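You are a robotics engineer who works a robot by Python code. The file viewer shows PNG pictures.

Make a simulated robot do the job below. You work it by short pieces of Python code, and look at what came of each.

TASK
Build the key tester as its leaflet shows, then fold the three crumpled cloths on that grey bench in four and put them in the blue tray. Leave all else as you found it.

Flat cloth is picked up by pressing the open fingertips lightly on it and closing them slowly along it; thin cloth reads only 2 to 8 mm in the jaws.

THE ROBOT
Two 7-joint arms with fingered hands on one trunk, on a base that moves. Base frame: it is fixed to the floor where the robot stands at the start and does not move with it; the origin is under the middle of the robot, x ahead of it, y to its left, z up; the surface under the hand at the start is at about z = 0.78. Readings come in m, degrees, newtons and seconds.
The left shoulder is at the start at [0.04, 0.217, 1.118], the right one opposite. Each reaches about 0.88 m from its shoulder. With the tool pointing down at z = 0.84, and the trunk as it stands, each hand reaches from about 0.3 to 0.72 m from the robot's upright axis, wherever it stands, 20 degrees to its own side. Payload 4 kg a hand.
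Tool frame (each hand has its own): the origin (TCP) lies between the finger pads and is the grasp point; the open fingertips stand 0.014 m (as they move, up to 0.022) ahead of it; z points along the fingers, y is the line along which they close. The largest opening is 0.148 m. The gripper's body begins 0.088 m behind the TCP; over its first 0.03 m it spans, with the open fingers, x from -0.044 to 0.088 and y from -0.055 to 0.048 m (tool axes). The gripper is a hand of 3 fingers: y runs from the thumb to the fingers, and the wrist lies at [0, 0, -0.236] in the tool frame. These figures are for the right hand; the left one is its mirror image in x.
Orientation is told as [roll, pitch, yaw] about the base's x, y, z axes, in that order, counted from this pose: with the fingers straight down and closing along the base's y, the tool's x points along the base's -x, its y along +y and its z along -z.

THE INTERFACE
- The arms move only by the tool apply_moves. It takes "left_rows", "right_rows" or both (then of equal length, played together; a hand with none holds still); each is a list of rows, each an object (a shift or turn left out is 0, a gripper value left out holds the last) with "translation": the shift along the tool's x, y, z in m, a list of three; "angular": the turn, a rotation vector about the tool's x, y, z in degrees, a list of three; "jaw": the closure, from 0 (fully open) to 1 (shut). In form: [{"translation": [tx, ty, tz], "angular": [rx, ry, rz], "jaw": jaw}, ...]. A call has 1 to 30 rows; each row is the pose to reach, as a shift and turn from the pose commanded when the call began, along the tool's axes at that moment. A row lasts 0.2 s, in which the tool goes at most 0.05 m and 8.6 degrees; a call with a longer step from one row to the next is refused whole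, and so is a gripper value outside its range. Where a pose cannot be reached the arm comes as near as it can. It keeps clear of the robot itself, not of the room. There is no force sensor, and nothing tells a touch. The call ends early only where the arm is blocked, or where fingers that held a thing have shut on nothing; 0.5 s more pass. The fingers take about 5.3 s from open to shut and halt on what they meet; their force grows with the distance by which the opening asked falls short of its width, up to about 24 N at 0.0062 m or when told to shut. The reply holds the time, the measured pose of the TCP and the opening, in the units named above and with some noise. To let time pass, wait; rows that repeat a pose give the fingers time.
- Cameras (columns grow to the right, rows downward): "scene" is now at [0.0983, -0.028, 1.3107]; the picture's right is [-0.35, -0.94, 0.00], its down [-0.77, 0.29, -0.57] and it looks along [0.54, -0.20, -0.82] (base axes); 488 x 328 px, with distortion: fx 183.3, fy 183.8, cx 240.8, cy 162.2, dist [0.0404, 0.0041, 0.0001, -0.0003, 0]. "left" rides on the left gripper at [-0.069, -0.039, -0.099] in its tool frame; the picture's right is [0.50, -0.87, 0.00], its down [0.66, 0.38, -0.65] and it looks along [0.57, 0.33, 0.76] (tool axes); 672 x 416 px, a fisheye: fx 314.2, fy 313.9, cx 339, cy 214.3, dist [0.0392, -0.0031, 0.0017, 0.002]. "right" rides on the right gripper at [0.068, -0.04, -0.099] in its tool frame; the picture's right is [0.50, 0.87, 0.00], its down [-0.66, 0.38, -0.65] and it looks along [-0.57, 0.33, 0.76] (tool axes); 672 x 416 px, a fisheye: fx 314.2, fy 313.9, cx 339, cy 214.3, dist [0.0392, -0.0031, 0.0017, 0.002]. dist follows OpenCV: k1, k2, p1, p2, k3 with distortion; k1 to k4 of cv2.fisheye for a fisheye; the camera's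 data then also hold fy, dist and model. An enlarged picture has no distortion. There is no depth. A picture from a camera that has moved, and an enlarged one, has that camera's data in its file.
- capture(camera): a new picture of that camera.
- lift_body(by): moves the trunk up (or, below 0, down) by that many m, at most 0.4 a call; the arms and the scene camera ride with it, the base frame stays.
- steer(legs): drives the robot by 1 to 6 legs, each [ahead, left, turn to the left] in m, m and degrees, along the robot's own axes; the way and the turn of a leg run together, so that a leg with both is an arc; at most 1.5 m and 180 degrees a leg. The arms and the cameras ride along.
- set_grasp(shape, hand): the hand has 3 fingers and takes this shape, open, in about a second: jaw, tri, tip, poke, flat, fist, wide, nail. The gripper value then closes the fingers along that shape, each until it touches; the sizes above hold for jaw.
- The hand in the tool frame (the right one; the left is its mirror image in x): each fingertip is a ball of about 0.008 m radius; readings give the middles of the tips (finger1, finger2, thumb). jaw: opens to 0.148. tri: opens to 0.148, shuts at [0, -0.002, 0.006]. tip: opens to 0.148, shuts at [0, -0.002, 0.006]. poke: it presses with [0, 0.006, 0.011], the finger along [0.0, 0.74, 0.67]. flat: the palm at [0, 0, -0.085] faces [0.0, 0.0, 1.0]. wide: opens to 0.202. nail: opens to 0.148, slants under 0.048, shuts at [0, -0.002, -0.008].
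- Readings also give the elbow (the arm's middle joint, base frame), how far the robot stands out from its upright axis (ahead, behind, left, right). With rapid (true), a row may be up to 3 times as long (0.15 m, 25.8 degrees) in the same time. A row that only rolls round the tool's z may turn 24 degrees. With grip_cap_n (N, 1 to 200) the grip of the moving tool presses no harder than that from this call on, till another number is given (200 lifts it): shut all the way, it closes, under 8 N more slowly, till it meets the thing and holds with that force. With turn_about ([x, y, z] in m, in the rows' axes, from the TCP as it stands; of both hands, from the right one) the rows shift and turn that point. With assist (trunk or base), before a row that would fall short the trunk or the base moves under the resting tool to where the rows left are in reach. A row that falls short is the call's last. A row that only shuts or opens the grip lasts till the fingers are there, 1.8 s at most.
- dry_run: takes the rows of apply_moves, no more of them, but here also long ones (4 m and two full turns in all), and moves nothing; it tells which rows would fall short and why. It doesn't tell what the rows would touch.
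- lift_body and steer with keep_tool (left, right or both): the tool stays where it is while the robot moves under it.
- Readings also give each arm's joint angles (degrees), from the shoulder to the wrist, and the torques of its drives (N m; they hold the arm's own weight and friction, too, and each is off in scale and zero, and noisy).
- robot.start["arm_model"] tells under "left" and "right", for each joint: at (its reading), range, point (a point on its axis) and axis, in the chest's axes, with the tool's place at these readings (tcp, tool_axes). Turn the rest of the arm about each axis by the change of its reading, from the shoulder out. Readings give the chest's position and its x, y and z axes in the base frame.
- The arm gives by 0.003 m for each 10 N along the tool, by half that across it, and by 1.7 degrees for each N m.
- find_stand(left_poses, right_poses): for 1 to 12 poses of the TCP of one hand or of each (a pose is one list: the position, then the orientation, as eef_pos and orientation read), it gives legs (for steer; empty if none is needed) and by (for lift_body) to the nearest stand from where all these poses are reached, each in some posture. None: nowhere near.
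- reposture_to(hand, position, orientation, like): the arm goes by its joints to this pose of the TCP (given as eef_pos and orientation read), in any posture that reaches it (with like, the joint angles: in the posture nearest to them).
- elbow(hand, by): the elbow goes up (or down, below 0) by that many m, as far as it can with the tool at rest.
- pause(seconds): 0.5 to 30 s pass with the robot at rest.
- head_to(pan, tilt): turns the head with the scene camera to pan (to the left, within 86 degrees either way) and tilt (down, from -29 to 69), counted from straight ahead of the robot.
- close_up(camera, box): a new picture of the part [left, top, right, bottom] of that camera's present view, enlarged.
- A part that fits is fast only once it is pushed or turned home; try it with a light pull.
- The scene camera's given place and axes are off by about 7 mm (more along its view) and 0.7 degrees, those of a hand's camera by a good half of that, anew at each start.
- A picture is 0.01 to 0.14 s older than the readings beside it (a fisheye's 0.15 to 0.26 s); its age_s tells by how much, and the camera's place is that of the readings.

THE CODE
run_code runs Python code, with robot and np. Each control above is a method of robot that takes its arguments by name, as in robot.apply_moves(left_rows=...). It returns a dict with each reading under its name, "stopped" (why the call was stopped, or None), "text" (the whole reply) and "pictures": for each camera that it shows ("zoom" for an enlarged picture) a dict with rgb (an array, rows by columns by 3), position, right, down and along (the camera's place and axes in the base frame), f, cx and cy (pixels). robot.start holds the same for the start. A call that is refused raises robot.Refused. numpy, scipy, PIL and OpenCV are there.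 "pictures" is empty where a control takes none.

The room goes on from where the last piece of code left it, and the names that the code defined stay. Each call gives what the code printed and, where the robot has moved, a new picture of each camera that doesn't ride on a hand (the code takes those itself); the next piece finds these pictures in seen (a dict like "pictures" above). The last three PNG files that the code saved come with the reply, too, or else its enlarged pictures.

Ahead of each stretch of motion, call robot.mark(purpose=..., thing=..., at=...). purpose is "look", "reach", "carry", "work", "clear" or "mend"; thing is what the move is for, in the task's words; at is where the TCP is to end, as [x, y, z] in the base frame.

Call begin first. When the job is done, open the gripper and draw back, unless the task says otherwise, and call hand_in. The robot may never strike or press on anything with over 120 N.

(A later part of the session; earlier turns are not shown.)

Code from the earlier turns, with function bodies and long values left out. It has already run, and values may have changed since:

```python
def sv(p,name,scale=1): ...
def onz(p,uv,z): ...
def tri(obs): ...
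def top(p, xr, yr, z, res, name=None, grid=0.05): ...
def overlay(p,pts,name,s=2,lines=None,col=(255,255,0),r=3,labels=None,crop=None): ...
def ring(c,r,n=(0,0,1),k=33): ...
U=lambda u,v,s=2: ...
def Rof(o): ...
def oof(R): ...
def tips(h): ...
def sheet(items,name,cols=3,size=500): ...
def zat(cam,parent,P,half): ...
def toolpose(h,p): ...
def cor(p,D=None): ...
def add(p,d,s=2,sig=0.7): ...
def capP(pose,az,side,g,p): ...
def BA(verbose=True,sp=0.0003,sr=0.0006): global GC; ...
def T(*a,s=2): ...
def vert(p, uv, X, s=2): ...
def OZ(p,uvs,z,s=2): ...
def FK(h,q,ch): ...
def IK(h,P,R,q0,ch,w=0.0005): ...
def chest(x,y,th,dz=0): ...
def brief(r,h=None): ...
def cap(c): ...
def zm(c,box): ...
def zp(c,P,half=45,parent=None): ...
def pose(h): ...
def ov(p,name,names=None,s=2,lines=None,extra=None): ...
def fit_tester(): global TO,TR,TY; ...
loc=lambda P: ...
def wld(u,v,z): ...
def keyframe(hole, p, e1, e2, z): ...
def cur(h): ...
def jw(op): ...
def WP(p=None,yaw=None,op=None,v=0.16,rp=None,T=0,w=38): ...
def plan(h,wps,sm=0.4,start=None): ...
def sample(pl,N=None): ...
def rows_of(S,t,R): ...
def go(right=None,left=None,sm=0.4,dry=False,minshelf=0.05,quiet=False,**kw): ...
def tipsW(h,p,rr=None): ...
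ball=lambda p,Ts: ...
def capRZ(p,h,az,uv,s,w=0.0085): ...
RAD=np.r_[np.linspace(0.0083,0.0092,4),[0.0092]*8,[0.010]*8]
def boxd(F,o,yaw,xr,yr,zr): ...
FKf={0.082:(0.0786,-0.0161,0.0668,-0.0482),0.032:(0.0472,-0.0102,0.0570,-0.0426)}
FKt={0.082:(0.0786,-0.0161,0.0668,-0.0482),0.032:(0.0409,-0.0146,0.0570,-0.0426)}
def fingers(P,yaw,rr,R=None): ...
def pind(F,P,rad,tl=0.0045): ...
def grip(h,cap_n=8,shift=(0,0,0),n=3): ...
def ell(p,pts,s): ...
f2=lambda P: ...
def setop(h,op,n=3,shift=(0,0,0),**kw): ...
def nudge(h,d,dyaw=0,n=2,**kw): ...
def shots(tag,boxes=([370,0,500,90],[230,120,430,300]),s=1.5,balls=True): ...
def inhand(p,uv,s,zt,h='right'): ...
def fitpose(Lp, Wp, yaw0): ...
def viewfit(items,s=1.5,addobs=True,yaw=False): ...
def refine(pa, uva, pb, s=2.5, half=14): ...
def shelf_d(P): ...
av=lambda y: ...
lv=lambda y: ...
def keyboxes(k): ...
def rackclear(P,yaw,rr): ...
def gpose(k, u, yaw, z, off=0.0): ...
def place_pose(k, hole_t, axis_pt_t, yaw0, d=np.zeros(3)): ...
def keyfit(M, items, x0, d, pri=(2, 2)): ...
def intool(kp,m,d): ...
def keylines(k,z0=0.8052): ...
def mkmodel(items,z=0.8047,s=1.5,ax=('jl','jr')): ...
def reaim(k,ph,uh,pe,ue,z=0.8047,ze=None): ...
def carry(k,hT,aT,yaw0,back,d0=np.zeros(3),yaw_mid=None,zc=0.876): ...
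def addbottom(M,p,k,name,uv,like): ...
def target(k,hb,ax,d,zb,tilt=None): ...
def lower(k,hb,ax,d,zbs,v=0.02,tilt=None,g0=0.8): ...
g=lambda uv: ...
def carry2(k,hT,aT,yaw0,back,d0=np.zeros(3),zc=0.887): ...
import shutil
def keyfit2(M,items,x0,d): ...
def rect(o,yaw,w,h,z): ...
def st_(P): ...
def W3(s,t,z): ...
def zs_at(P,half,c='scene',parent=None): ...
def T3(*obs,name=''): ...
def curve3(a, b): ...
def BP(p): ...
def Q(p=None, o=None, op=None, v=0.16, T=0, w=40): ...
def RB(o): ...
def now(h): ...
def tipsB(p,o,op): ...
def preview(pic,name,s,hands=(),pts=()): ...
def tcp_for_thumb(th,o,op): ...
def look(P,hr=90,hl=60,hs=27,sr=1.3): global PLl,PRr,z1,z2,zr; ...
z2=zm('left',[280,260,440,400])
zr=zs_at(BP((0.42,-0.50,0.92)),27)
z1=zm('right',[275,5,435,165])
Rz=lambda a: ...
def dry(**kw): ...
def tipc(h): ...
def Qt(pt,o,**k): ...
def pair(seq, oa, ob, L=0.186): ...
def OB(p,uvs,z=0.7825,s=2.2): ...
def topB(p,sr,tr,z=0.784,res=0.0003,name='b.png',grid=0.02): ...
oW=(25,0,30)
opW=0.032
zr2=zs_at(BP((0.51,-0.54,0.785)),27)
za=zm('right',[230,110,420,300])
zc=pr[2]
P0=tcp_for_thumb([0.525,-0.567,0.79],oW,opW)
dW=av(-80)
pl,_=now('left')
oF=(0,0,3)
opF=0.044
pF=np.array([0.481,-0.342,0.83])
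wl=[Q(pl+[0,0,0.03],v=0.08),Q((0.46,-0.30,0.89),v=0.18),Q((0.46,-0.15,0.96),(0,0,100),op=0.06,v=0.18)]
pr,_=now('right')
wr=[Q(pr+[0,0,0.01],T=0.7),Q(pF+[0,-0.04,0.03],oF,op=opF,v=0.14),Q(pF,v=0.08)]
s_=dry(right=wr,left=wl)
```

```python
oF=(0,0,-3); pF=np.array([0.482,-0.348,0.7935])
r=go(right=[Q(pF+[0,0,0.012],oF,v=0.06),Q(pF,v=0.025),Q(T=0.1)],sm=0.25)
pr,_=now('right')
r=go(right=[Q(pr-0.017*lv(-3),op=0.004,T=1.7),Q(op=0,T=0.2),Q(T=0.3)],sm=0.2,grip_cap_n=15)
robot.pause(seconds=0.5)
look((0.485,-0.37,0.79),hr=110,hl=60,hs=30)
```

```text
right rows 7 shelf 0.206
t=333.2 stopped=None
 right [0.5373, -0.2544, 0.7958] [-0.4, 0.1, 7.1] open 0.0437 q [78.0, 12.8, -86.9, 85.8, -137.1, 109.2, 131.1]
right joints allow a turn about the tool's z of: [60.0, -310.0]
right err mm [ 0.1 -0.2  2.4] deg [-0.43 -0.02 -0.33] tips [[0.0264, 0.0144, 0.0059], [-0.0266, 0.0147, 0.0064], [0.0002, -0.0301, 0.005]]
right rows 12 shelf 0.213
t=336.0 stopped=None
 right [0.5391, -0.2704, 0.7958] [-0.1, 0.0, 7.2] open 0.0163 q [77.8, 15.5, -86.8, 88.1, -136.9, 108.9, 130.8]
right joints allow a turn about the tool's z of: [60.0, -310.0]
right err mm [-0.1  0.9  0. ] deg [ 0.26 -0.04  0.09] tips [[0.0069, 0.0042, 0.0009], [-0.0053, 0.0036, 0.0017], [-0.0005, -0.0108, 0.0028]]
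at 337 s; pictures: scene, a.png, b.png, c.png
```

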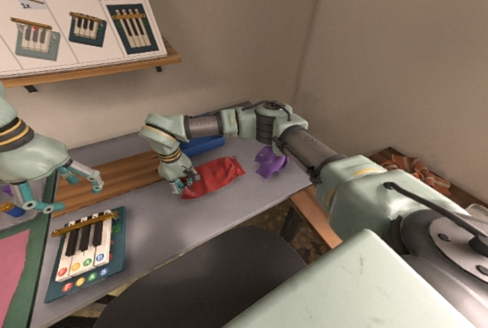

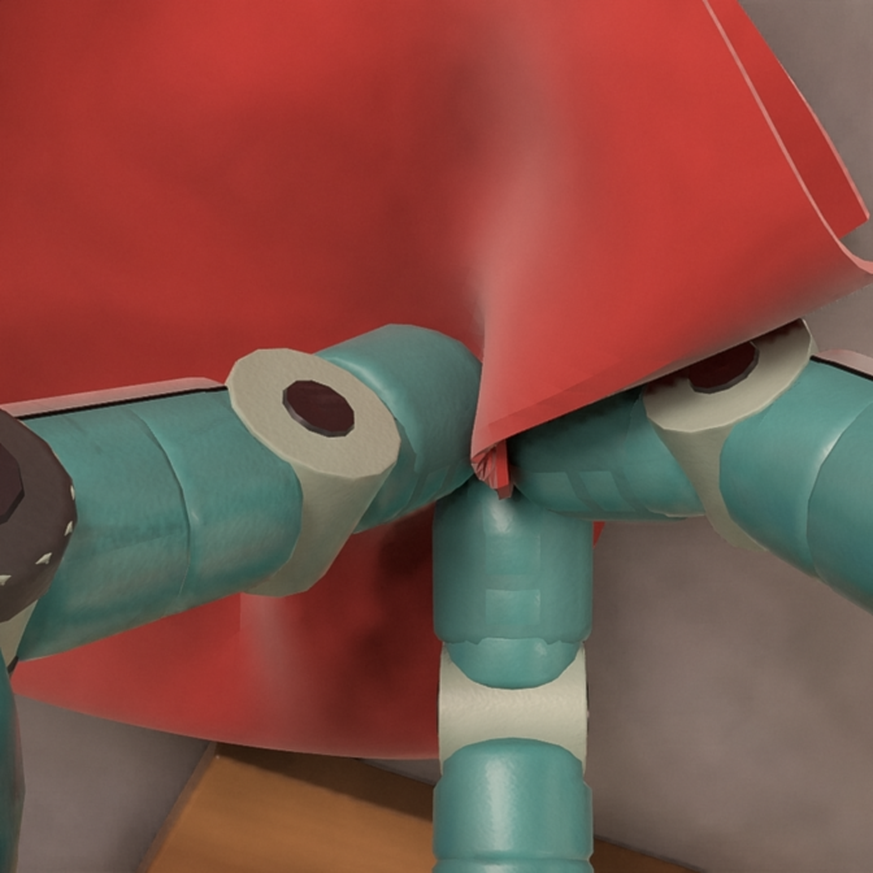

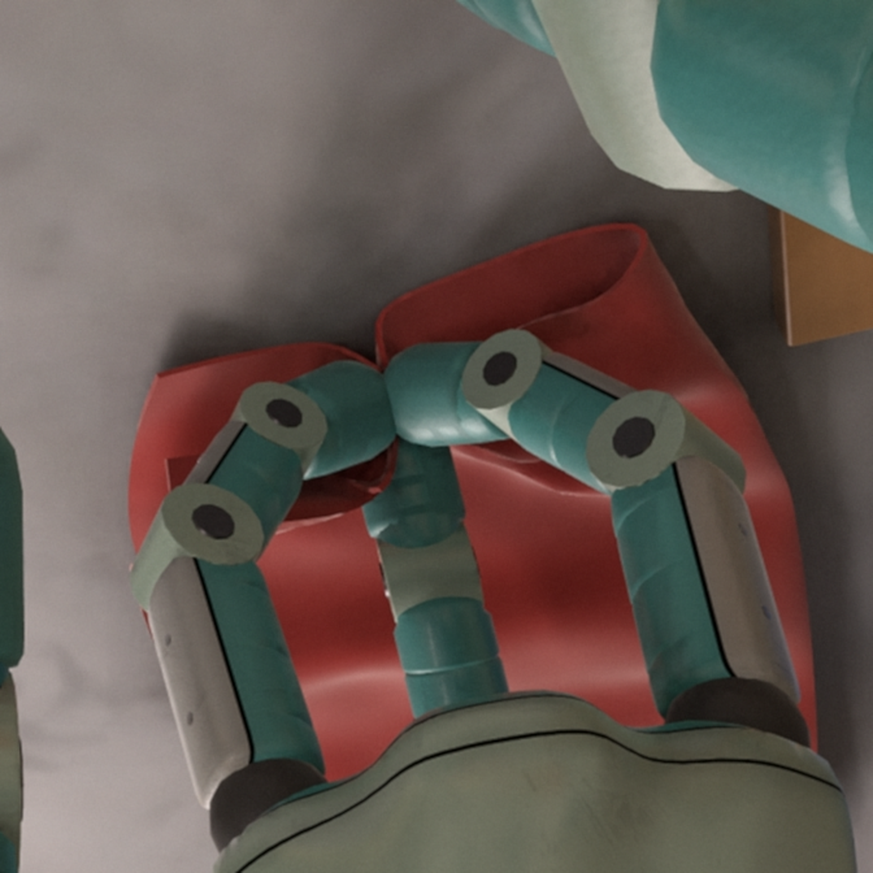

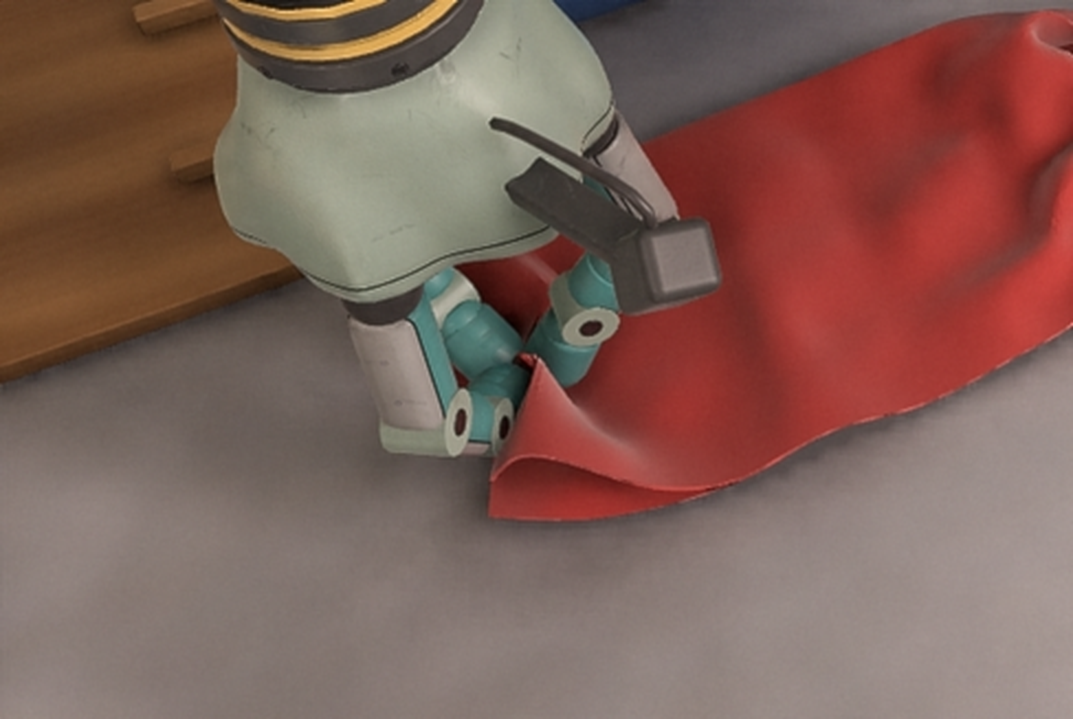

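```python
pr,_=now('right')
robot.mark(purpose='work',thing='red cloth',at=BP((0.482,-0.56,0.80)).tolist())
r=go(right=[Q(pr+[0,-0.003,0.025],v=0.05),Q((0.482,-0.392,0.862),(5,0,-2),v=0.07)])
robot.pause(seconds=0.5)
look((0.485,-0.40,0.82),hr=130,hl=70,hs=32)
```

```text
right rows 8 shelf 0.203
t=338.6 stopped=None
 right [0.5447, -0.2987, 0.8606] [4.9, 0.2, 8.5] open 0.0157 q [82.3, 22.8, -81.8, 94.5, -131.3, 110.8, 127.2]
right joints allow a turn about the tool's z of: [60.0, -310.0]
right err mm [-0.3 -1.1 -1.4] deg [-0.07  0.2  -0.01] tips [[0.0062, 0.0034, 0.0024], [-0.0053, 0.0036, 0.0017], [-0.0005, -0.0108, 0.0028]]
at 339 s; pictures: scene, a.png, b.png, c.png
```

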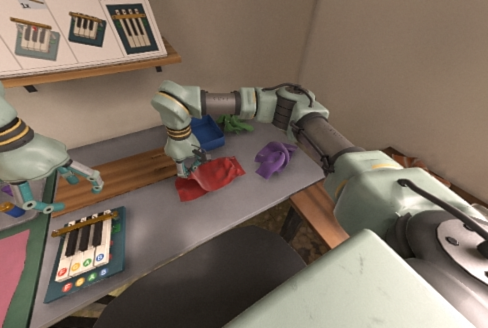

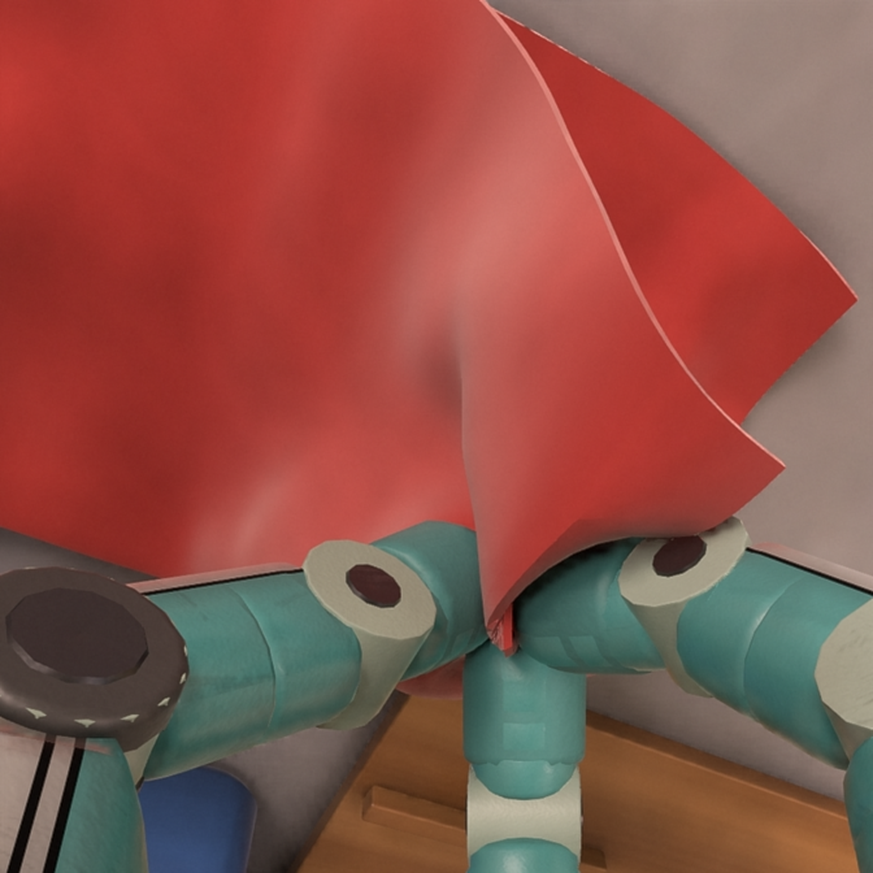

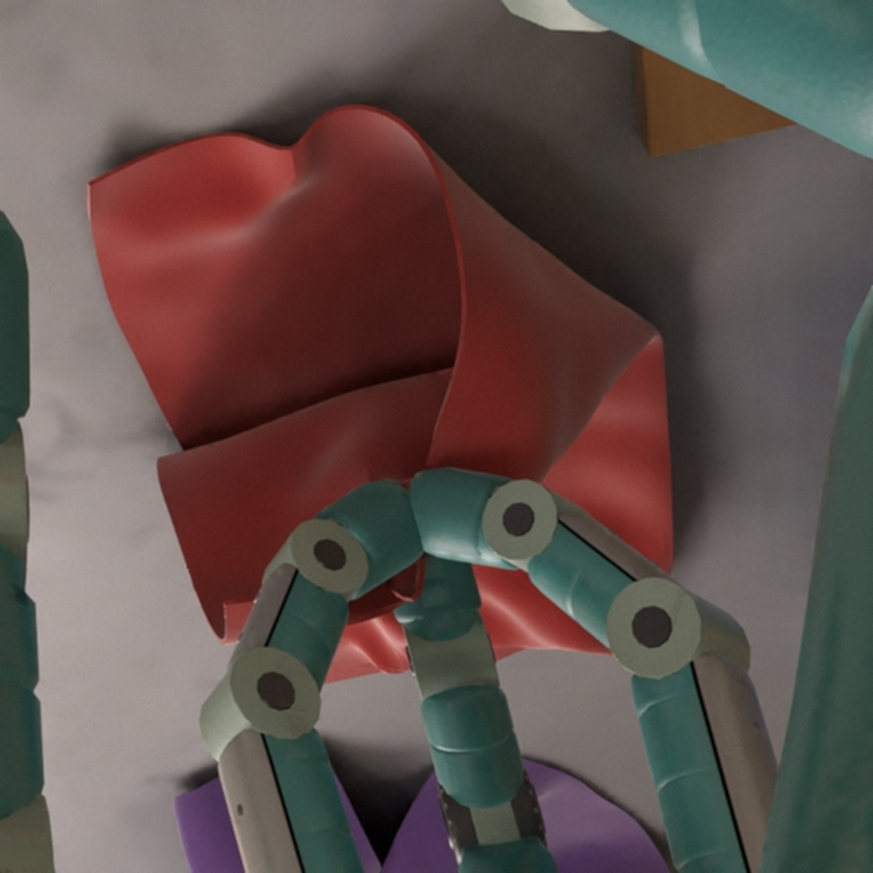

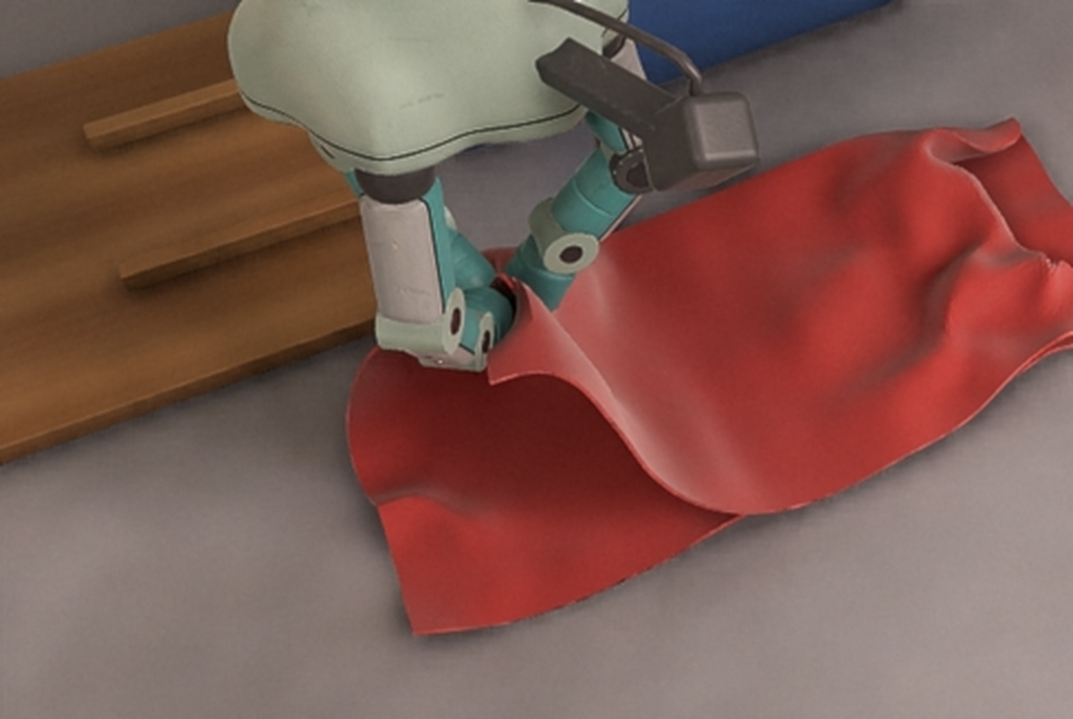

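```python
robot.mark(purpose='mend',thing='red cloth',at=BP((0.486,-0.355,0.80)).tolist())
r=go(right=[Q((0.486,-0.360,0.825),(0,0,-2),v=0.07),Q((0.487,-0.356,0.800),v=0.05),Q((0.487,-0.338,0.799),op=0.044,T=1.6,v=1),Q((0.485,-0.335,0.825),v=0.06)],sm=0.3)
robot.pause(seconds=0.5)
look((0.485,-0.38,0.79),hr=130,hl=70,hs=32)
```

```text
right rows 18 shelf 0.201
t=343.2 stopped=None
 right [0.5383, -0.2405, 0.8247] [-0.1, -0.4, 8.4] open 0.0436 q [80.3, 11.2, -85.2, 85.1, -137.0, 112.1, 129.1]
right joints allow a turn about the tool's z of: [60.0, -310.0]
right err mm [ 0.7  0.3 -0.1] deg [-0.07 -0.47 -0.12] tips [[0.0266, 0.0151, 0.0055], [-0.0264, 0.015, 0.0055], [0.0006, -0.0301, 0.0053]]
at 344 s; pictures: scene, a.png, b.png, c.png
```

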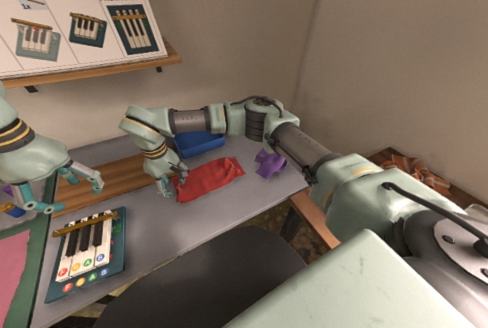

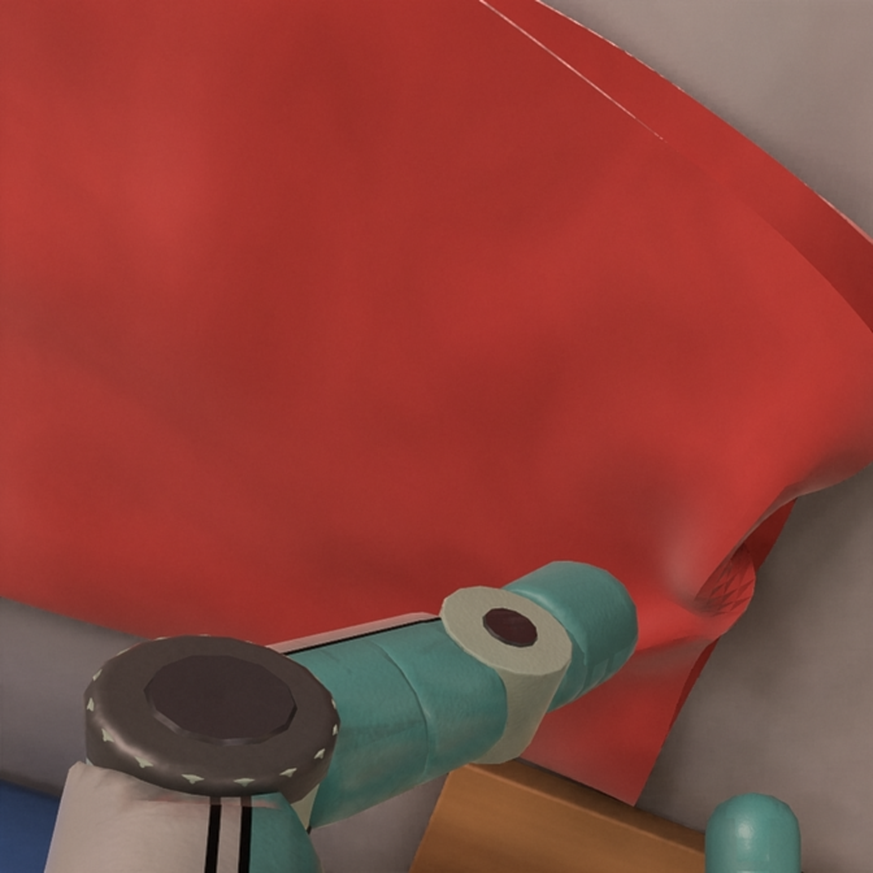

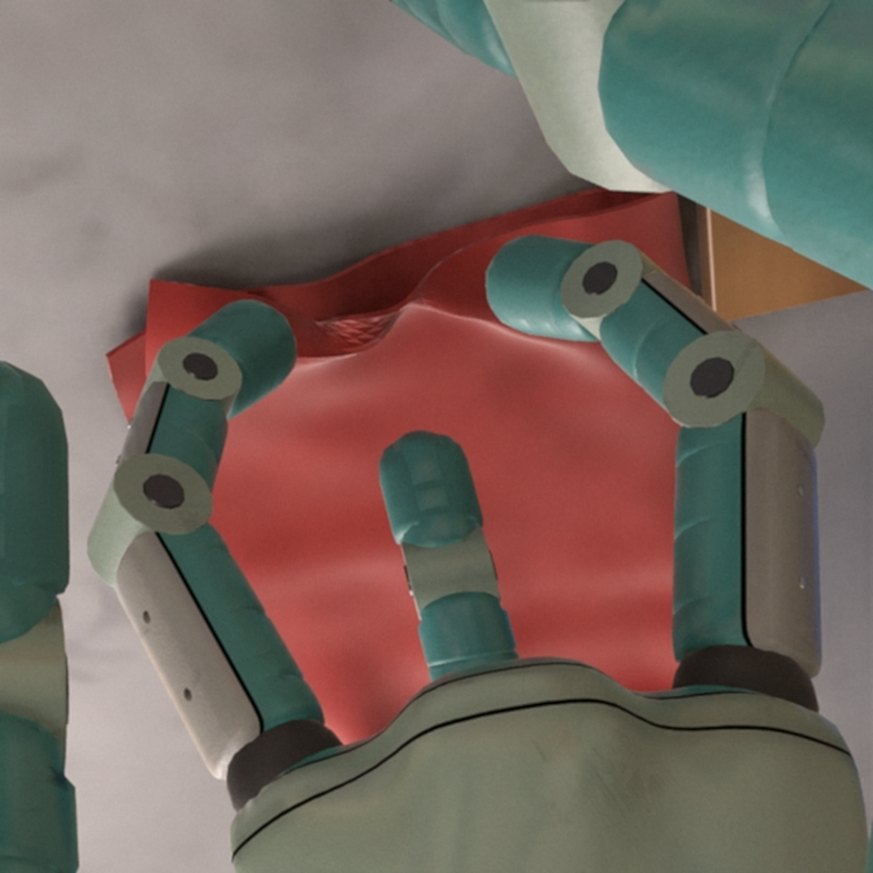

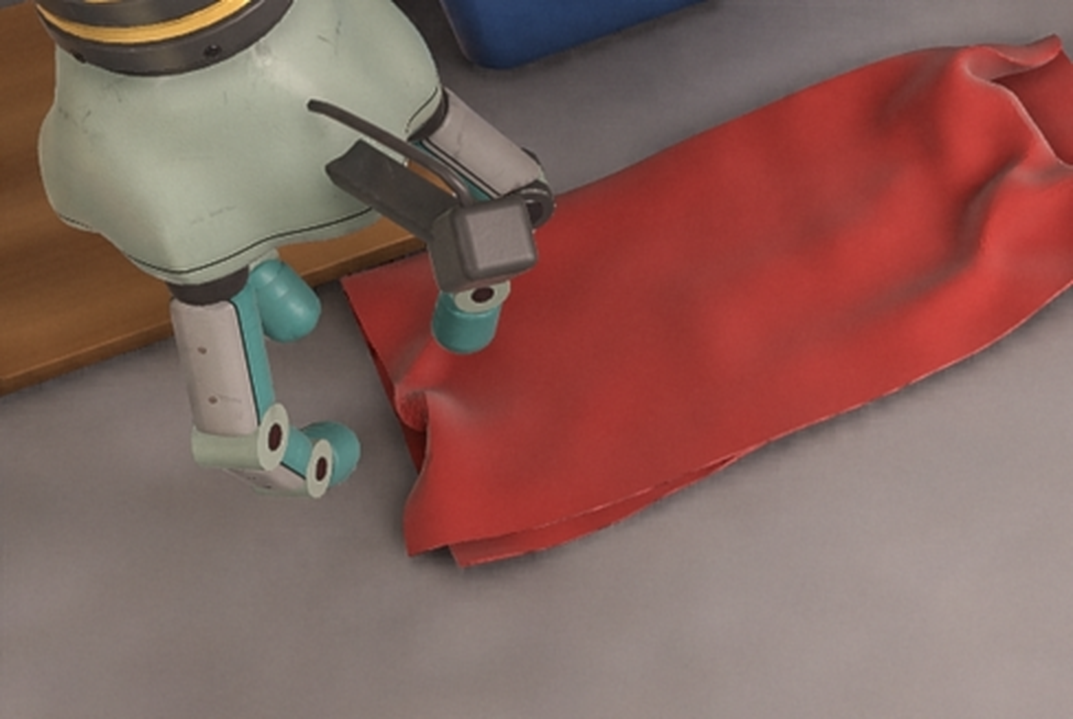

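```python
print(OB(zr,[(462,568),(408,556),(341,279),(415,470)],0.784))
oF=(0,0,3); pF=np.array([0.482,-0.366,0.7930])
robot.mark(purpose='reach',thing='red cloth',at=BP(pF).tolist())
r=go(right=[Q(pF+[0,0,0.022],oF,v=0.06),Q(pF,v=0.03),Q(T=0.1)],sm=0.25)
robot.pause(seconds=0.5)
look((0.485,-0.36,0.79),hr=0,hl=55,hs=0); shutil.copy('b.png','a.png'); z2a=z2
pr,_=now('right')
r=go(right=[Q(pr-0.010*lv(3),op=0.022,T=1.1)],sm=0.2,grip_cap_n=15)
robot.pause(seconds=0.5)
look((0.485,-0.36,0.79),hr=0,hl=55,hs=27)
```

```text
[[ 0.4285 -0.3402  0.784 ]
 [ 0.4398 -0.3275  0.784 ]
 [ 0.5501 -0.3353  0.784 ]
 [ 0.4676 -0.3371  0.784 ]]
right rows 9 shelf 0.204
t=345.9 stopped=None
 right [0.5402, -0.2711, 0.7965] [0.2, -0.1, 13.6] open 0.0443 q [77.6, 15.7, -86.5, 88.1, -137.0, 108.5, 124.3]
right joints allow a turn about the tool's z of: [60.0, -310.0]
right err mm [-0.1  0.9  3.5] deg [ 0.22 -0.2   0.09] tips [[0.0266, 0.0151, 0.0055], [-0.0253, 0.0138, 0.0062], [0.0006, -0.0301, 0.0053]]
right rows 7 shelf 0.213
t=348.7 stopped=None
 right [0.5426, -0.2809, 0.7949] [0.1, 0.0, 13.6] open 0.0169 q [77.5, 17.1, -86.6, 88.7, -136.8, 108.4, 123.8]
right joints allow a turn about the tool's z of: [60.0, -310.0]
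right err mm [ 0.1  0.1 -1.8] deg [-0.23  0.17  0.04] tips [[0.0094, 0.0062, 0.0044], [-0.01, 0.0057, 0.0039], [0.0002, -0.0128, 0.0041]]
at 349 s; pictures: scene, a.png, b.png, c.png
```

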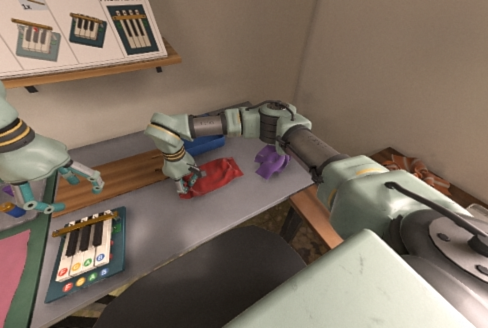

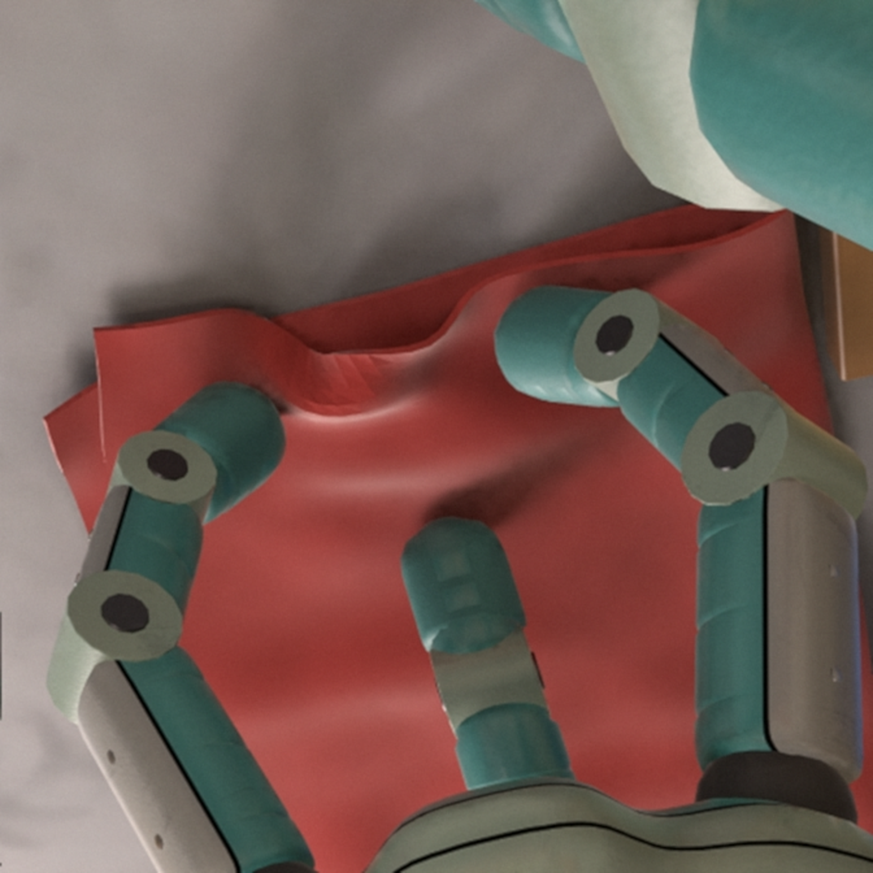

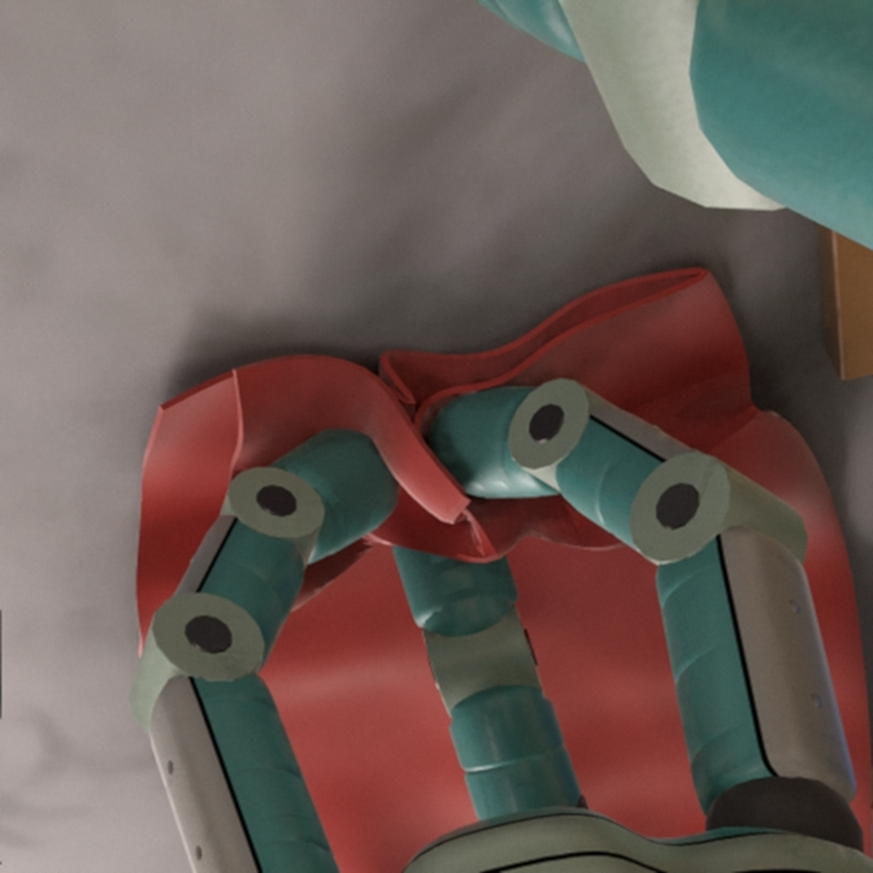

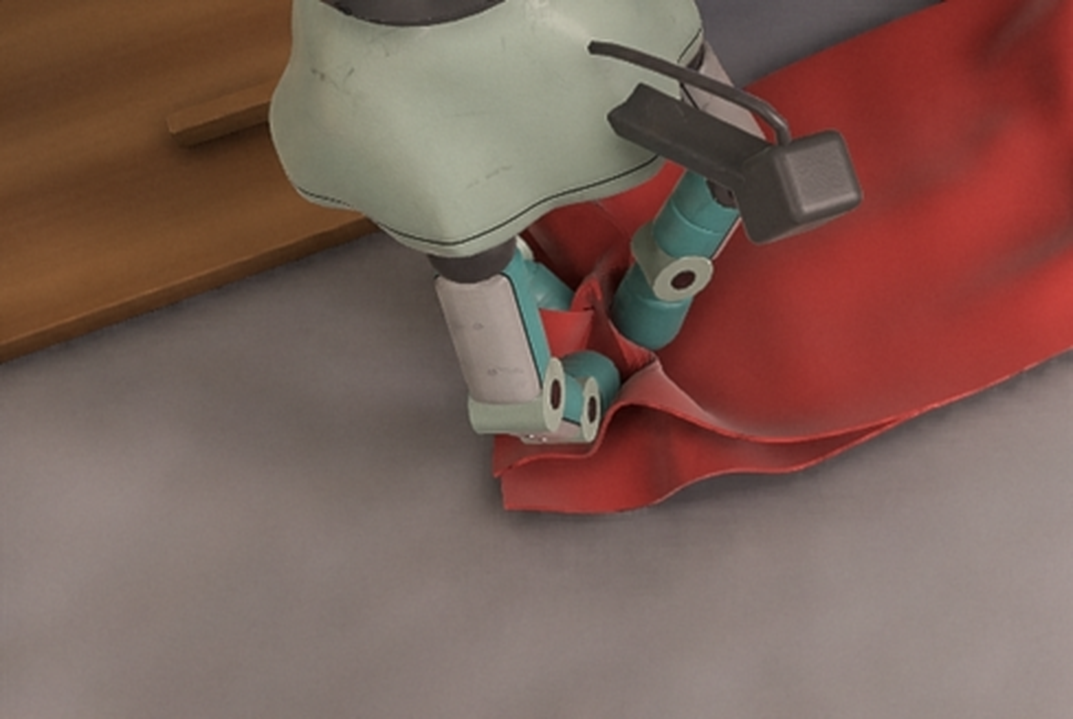

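```python
pr,_=now('right')
r=go(right=[Q(op=0.0,T=0.7),Q(T=0.2)],sm=0.2,grip_cap_n=15)
robot.mark(purpose='work',thing='red cloth',at=BP((0.485,-0.56,0.80)).tolist())
r=go(right=[Q(pr+[0,-0.003,0.025],v=0.05),Q((0.483,-0.41,0.865),(8,0,2),v=0.07)])
robot.pause(seconds=0.5)
look((0.485,-0.42,0.82),hr=130,hl=70,hs=32)
```

```text
right rows 6 shelf 0.213
t=350.8 stopped=None
 right [0.5426, -0.2809, 0.7945] [0.1, 0.1, 13.6] open 0.0153 q [77.5, 17.1, -86.6, 88.7, -136.8, 108.4, 123.7]
right joints allow a turn about the tool's z of: [60.0, -310.0]
right err mm [-0.1 -0.1 -0.6] deg [0.02 0.03 0.01] tips [[0.008, 0.0035, 0.0038], [-0.0094, 0.0044, 0.003], [-0.0003, -0.0113, 0.003]]
right rows 9 shelf 0.2
t=353.1 stopped=None
 right [0.5492, -0.3159, 0.8629] [7.9, 0.3, 12.7] open 0.0152 q [80.7, 26.5, -79.4, 95.7, -129.7, 109.4, 120.9]
right joints allow a turn about the tool's z of: [70.0, -300.0]
right err mm [-0.1 -0.8 -2.1] deg [-0.11  0.22  0.23] tips [[0.0079, 0.0035, 0.003], [-0.0094, 0.0044, 0.003], [-0.0003, -0.0113, 0.003]]
at 354 s; pictures: scene, a.png, b.png, c.png
```

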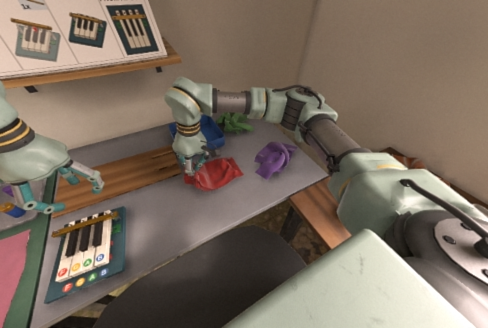

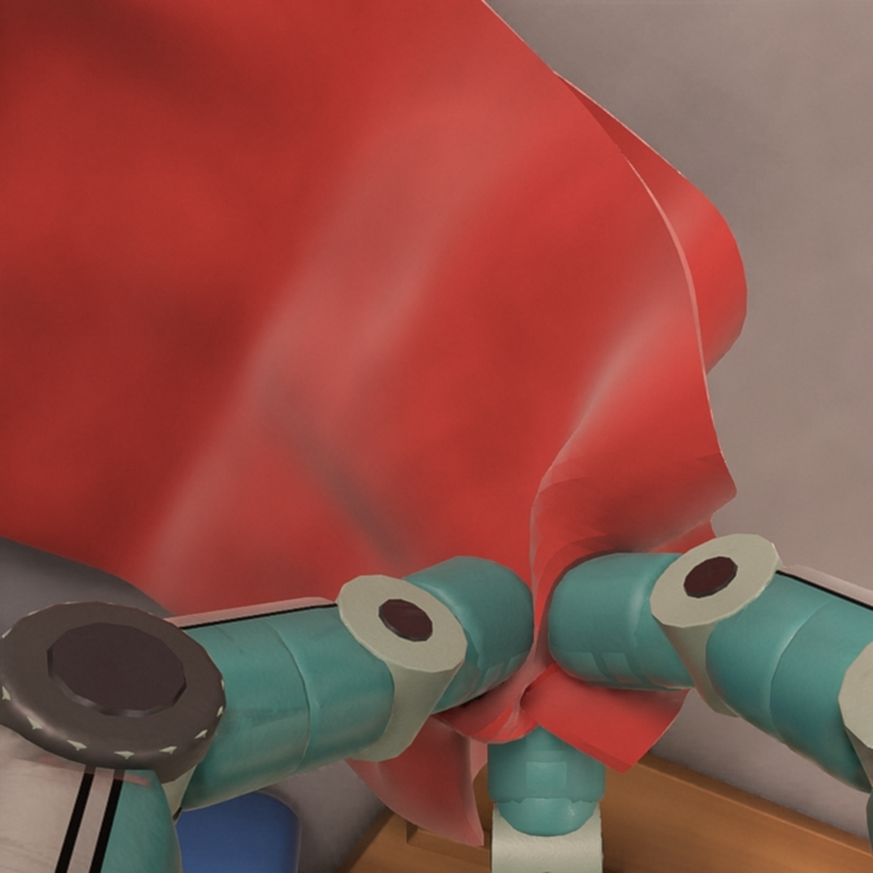

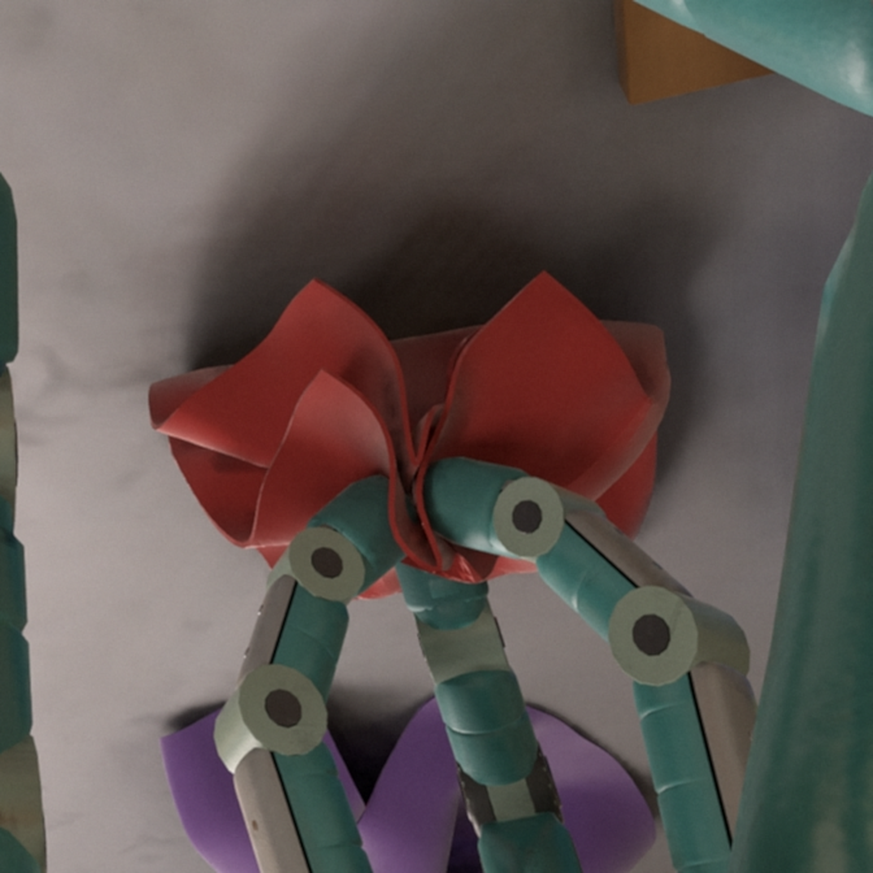

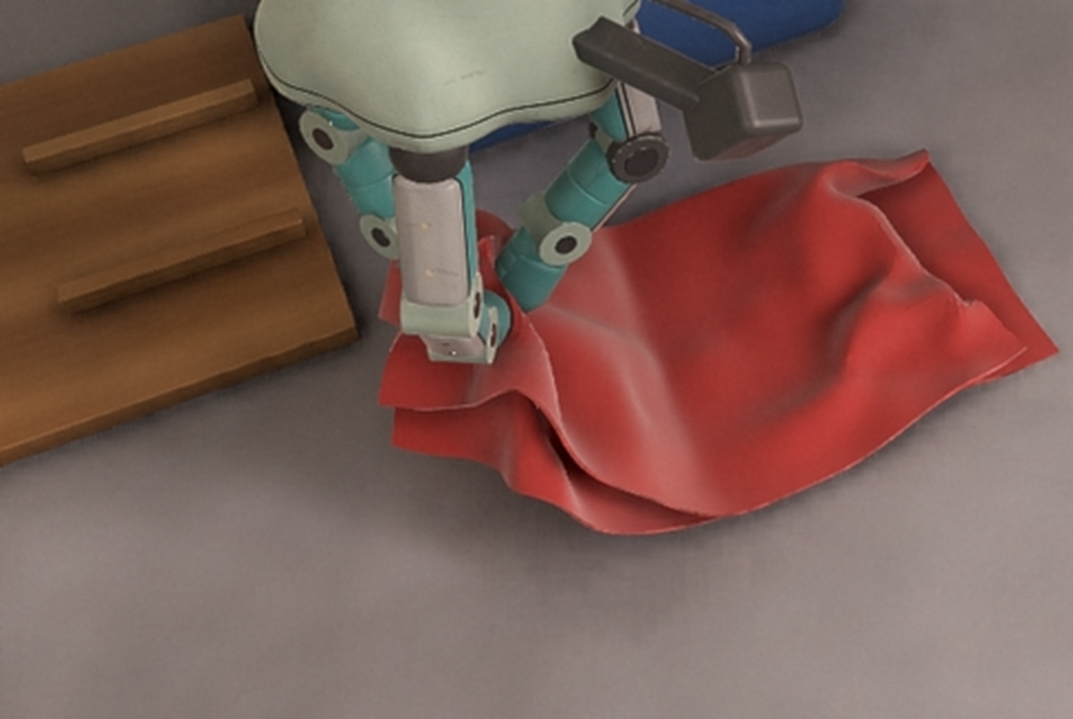

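```python
T3((zr,2.2,(380,406)),(z2,1.3,(322,370)),name='B'); T3((zr,2.2,(393,446)),(z2,1.3,(314,279)),name='C'); T3((zr,2.2,(379,319)),(z2,1.3,(544,271)),name='crease end')
print(tipc('right')); print(OB(zr,[(1058,352),(930,150),(620,535)]))
print(FKf,FKt)
for ro in (-15,-20,-25,-30,-35):
    out=[]
    for rr in (0.036,0.02,0.011):
        F=fingers(np.zeros(3),0,rr,R=Rof([ro,0,0])); h=F[:,:,2]-RAD; h0=h[0,0]
        out.append(np.round(np.array([h[0,11]-h0,h[0,19]-h0,h[2,0]-h0])*1e3,1).tolist())
    print(ro,out)
```

```text
B [ 0.4725 -0.3737  0.8419] err mm [0.8 0.8]
C [ 0.4758 -0.3731  0.8184] err mm [0.6 0.6]
crease end [ 0.523  -0.3835  0.8217] err mm [1.2 1.2]
[ 0.4827 -0.4114  0.8597]
[[ 0.4378 -0.5777  0.7825]
 [ 0.5403 -0.5816  0.7825]
 [ 0.4386 -0.4249  0.7825]]
{0.082: (0.0786, -0.0161, 0.0668, -0.0482), 0.032: (0.0472, -0.0102, 0.057, -0.0426), 0.0255: (0.0414, -0.0091, 0.053, -0.0413), 0.015: (0.032, -0.0078, 0.0475, -0.0395)} {0.082: (0.0786, -0.0161, 0.0668, -0.0482), 0.032: (0.0409, -0.0146, 0.057, -0.0426), 0.025: (0.0351, -0.0139, 0.053, -0.0413), 0.015: (0.0268, -0.0128, 0.0475, -0.0395)}
-15 [[13.4, 42.9, 14.0], [10.9, 39.2, 7.8], [9.7, 37.1, 4.3]]
-20 [[12.4, 40.7, 18.5], [9.8, 36.7, 10.3], [8.6, 34.5, 5.6]]
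-25 [[11.3, 38.1, 22.8], [8.7, 33.9, 12.7], [7.5, 31.6, 7.0]]
-30 [[10.1, 35.3, 27.0], [7.5, 30.9, 15.0], [6.3, 28.5, 8.2]]
-35 [[8.8, 32.2, 31.0], [6.2, 27.6, 17.2], [5.0, 25.1, 9.5]]
at 354 s; pictures: none, as the robot has not moved
```

```python
robot.mark(purpose='mend',thing='red cloth',at=BP((0.483,-0.355,0.795)).tolist())
r=go(right=[Q((0.483,-0.376,0.842),(0,0,3),v=0.07),Q((0.483,-0.366,0.815),v=0.05),Q((0.483,-0.372,0.7955),v=0.035),Q((0.483,-0.350,0.7955),op=0.056,T=2.1,v=1),Q(T=0.2),Q((0.483,-0.350,0.83),v=0.06)],sm=0.25)
robot.pause(seconds=0.5)
look((0.485,-0.42,0.79),hr=150,hl=70,hs=40)
```

```text
right rows 25 shelf 0.199
t=359.1 stopped=None
 right [0.5386, -0.2554, 0.8304] [0.2, -0.2, 13.1] open 0.0558 q [81.4, 13.7, -86.0, 87.6, -135.0, 111.2, 124.9]
right joints allow a turn about the tool's z of: [60.0, -310.0]
right err mm [0.2 0.6 0.4] deg [ 0.19 -0.25 -0.32] tips [[0.0308, 0.0179, 0.0061], [-0.0306, 0.0177, 0.006], [0.0001, -0.0361, 0.0052]]
at 360 s; pictures: scene, a.png, b.png, c.png
```

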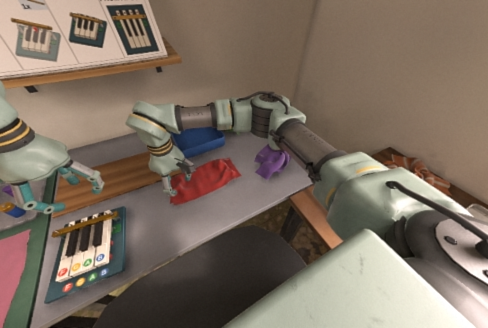

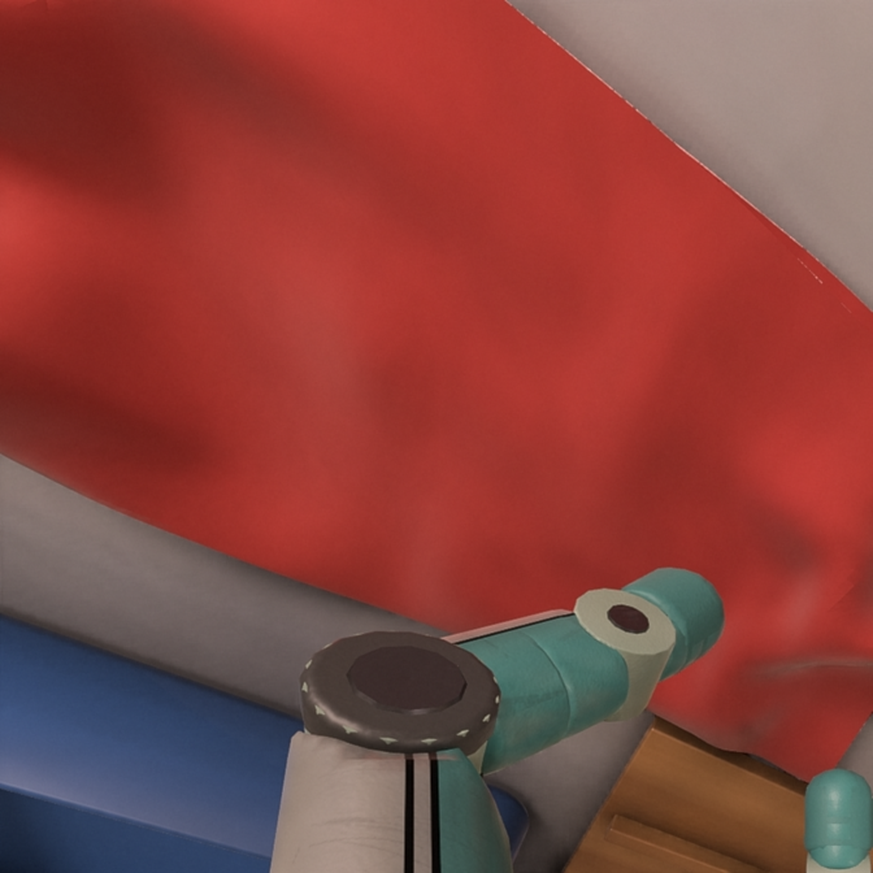

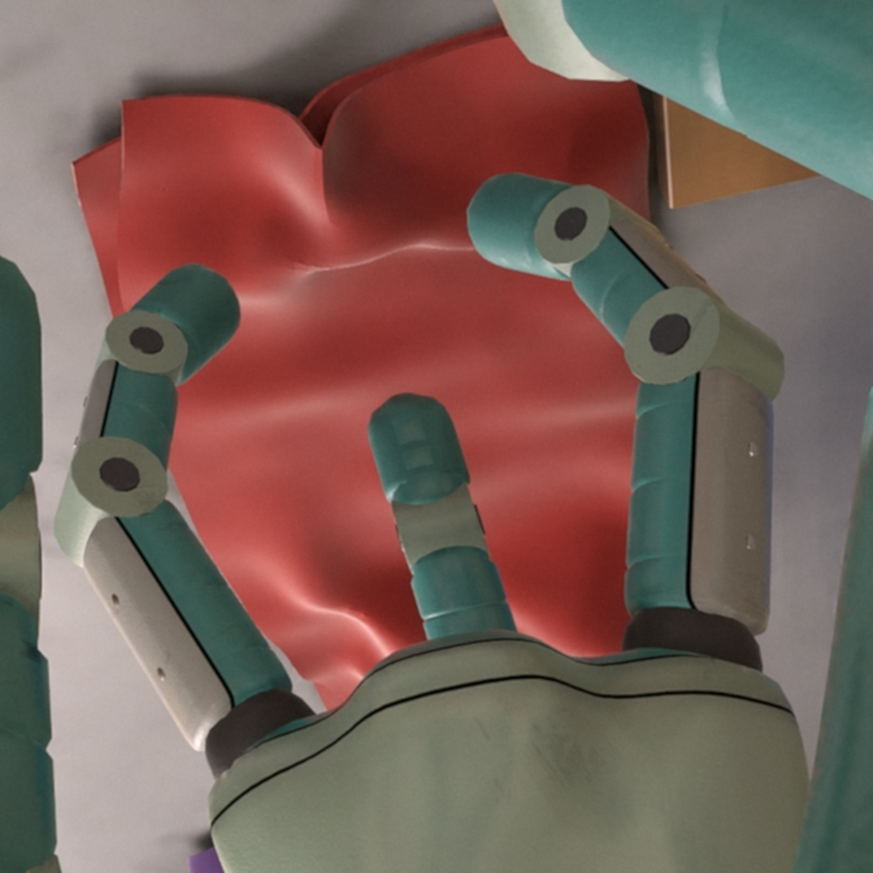

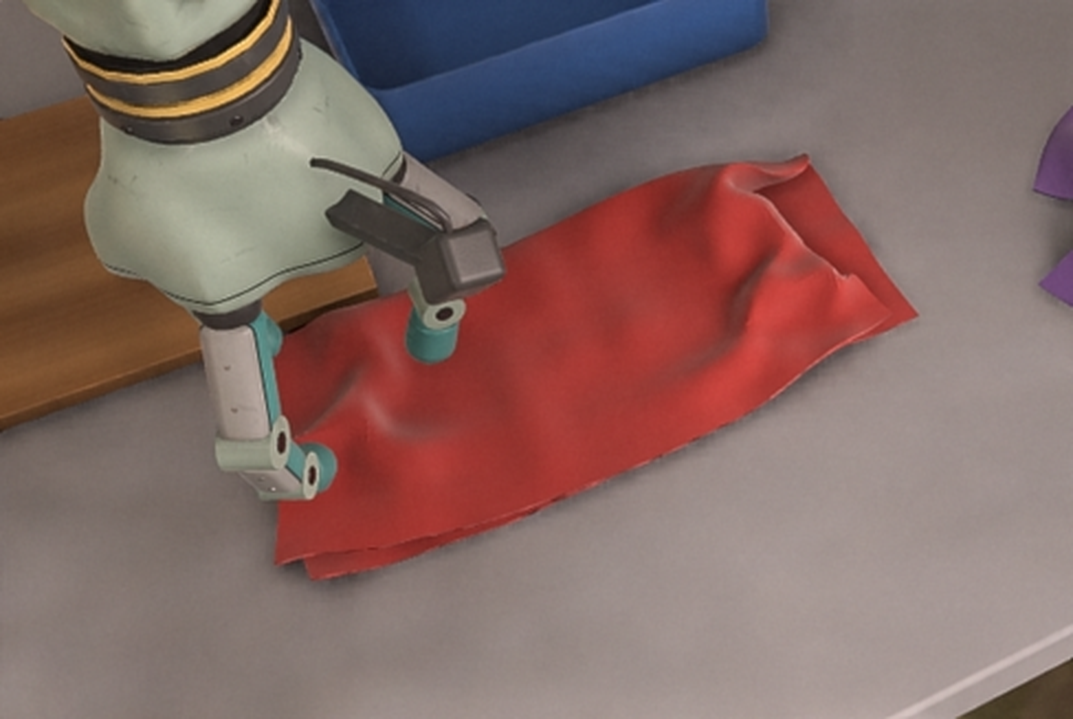

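```python
topB(zr,(0.39,0.61),(-0.61,-0.29),name='b.png')
print(OB(zr,[(311,580),(276,565),(918,315),(890,322),(806,155)]))
print(OB(z2,[(72,162),(123,100),(500,27),(632,82)],0.784,1.3))
```

```text
[[ 0.4353 -0.3176  0.7825]
 [ 0.4473 -0.3079  0.7825]
 [ 0.4387 -0.5682  0.7825]
 [ 0.4409 -0.5564  0.7825]
 [ 0.5418 -0.567   0.7825]]
[[ 0.4331 -0.3203  0.784 ]
 [ 0.4483 -0.3071  0.784 ]
 [ 0.5257 -0.3155  0.784 ]
 [ 0.5499 -0.3401  0.784 ]]
at 360 s; pictures: b.png
```

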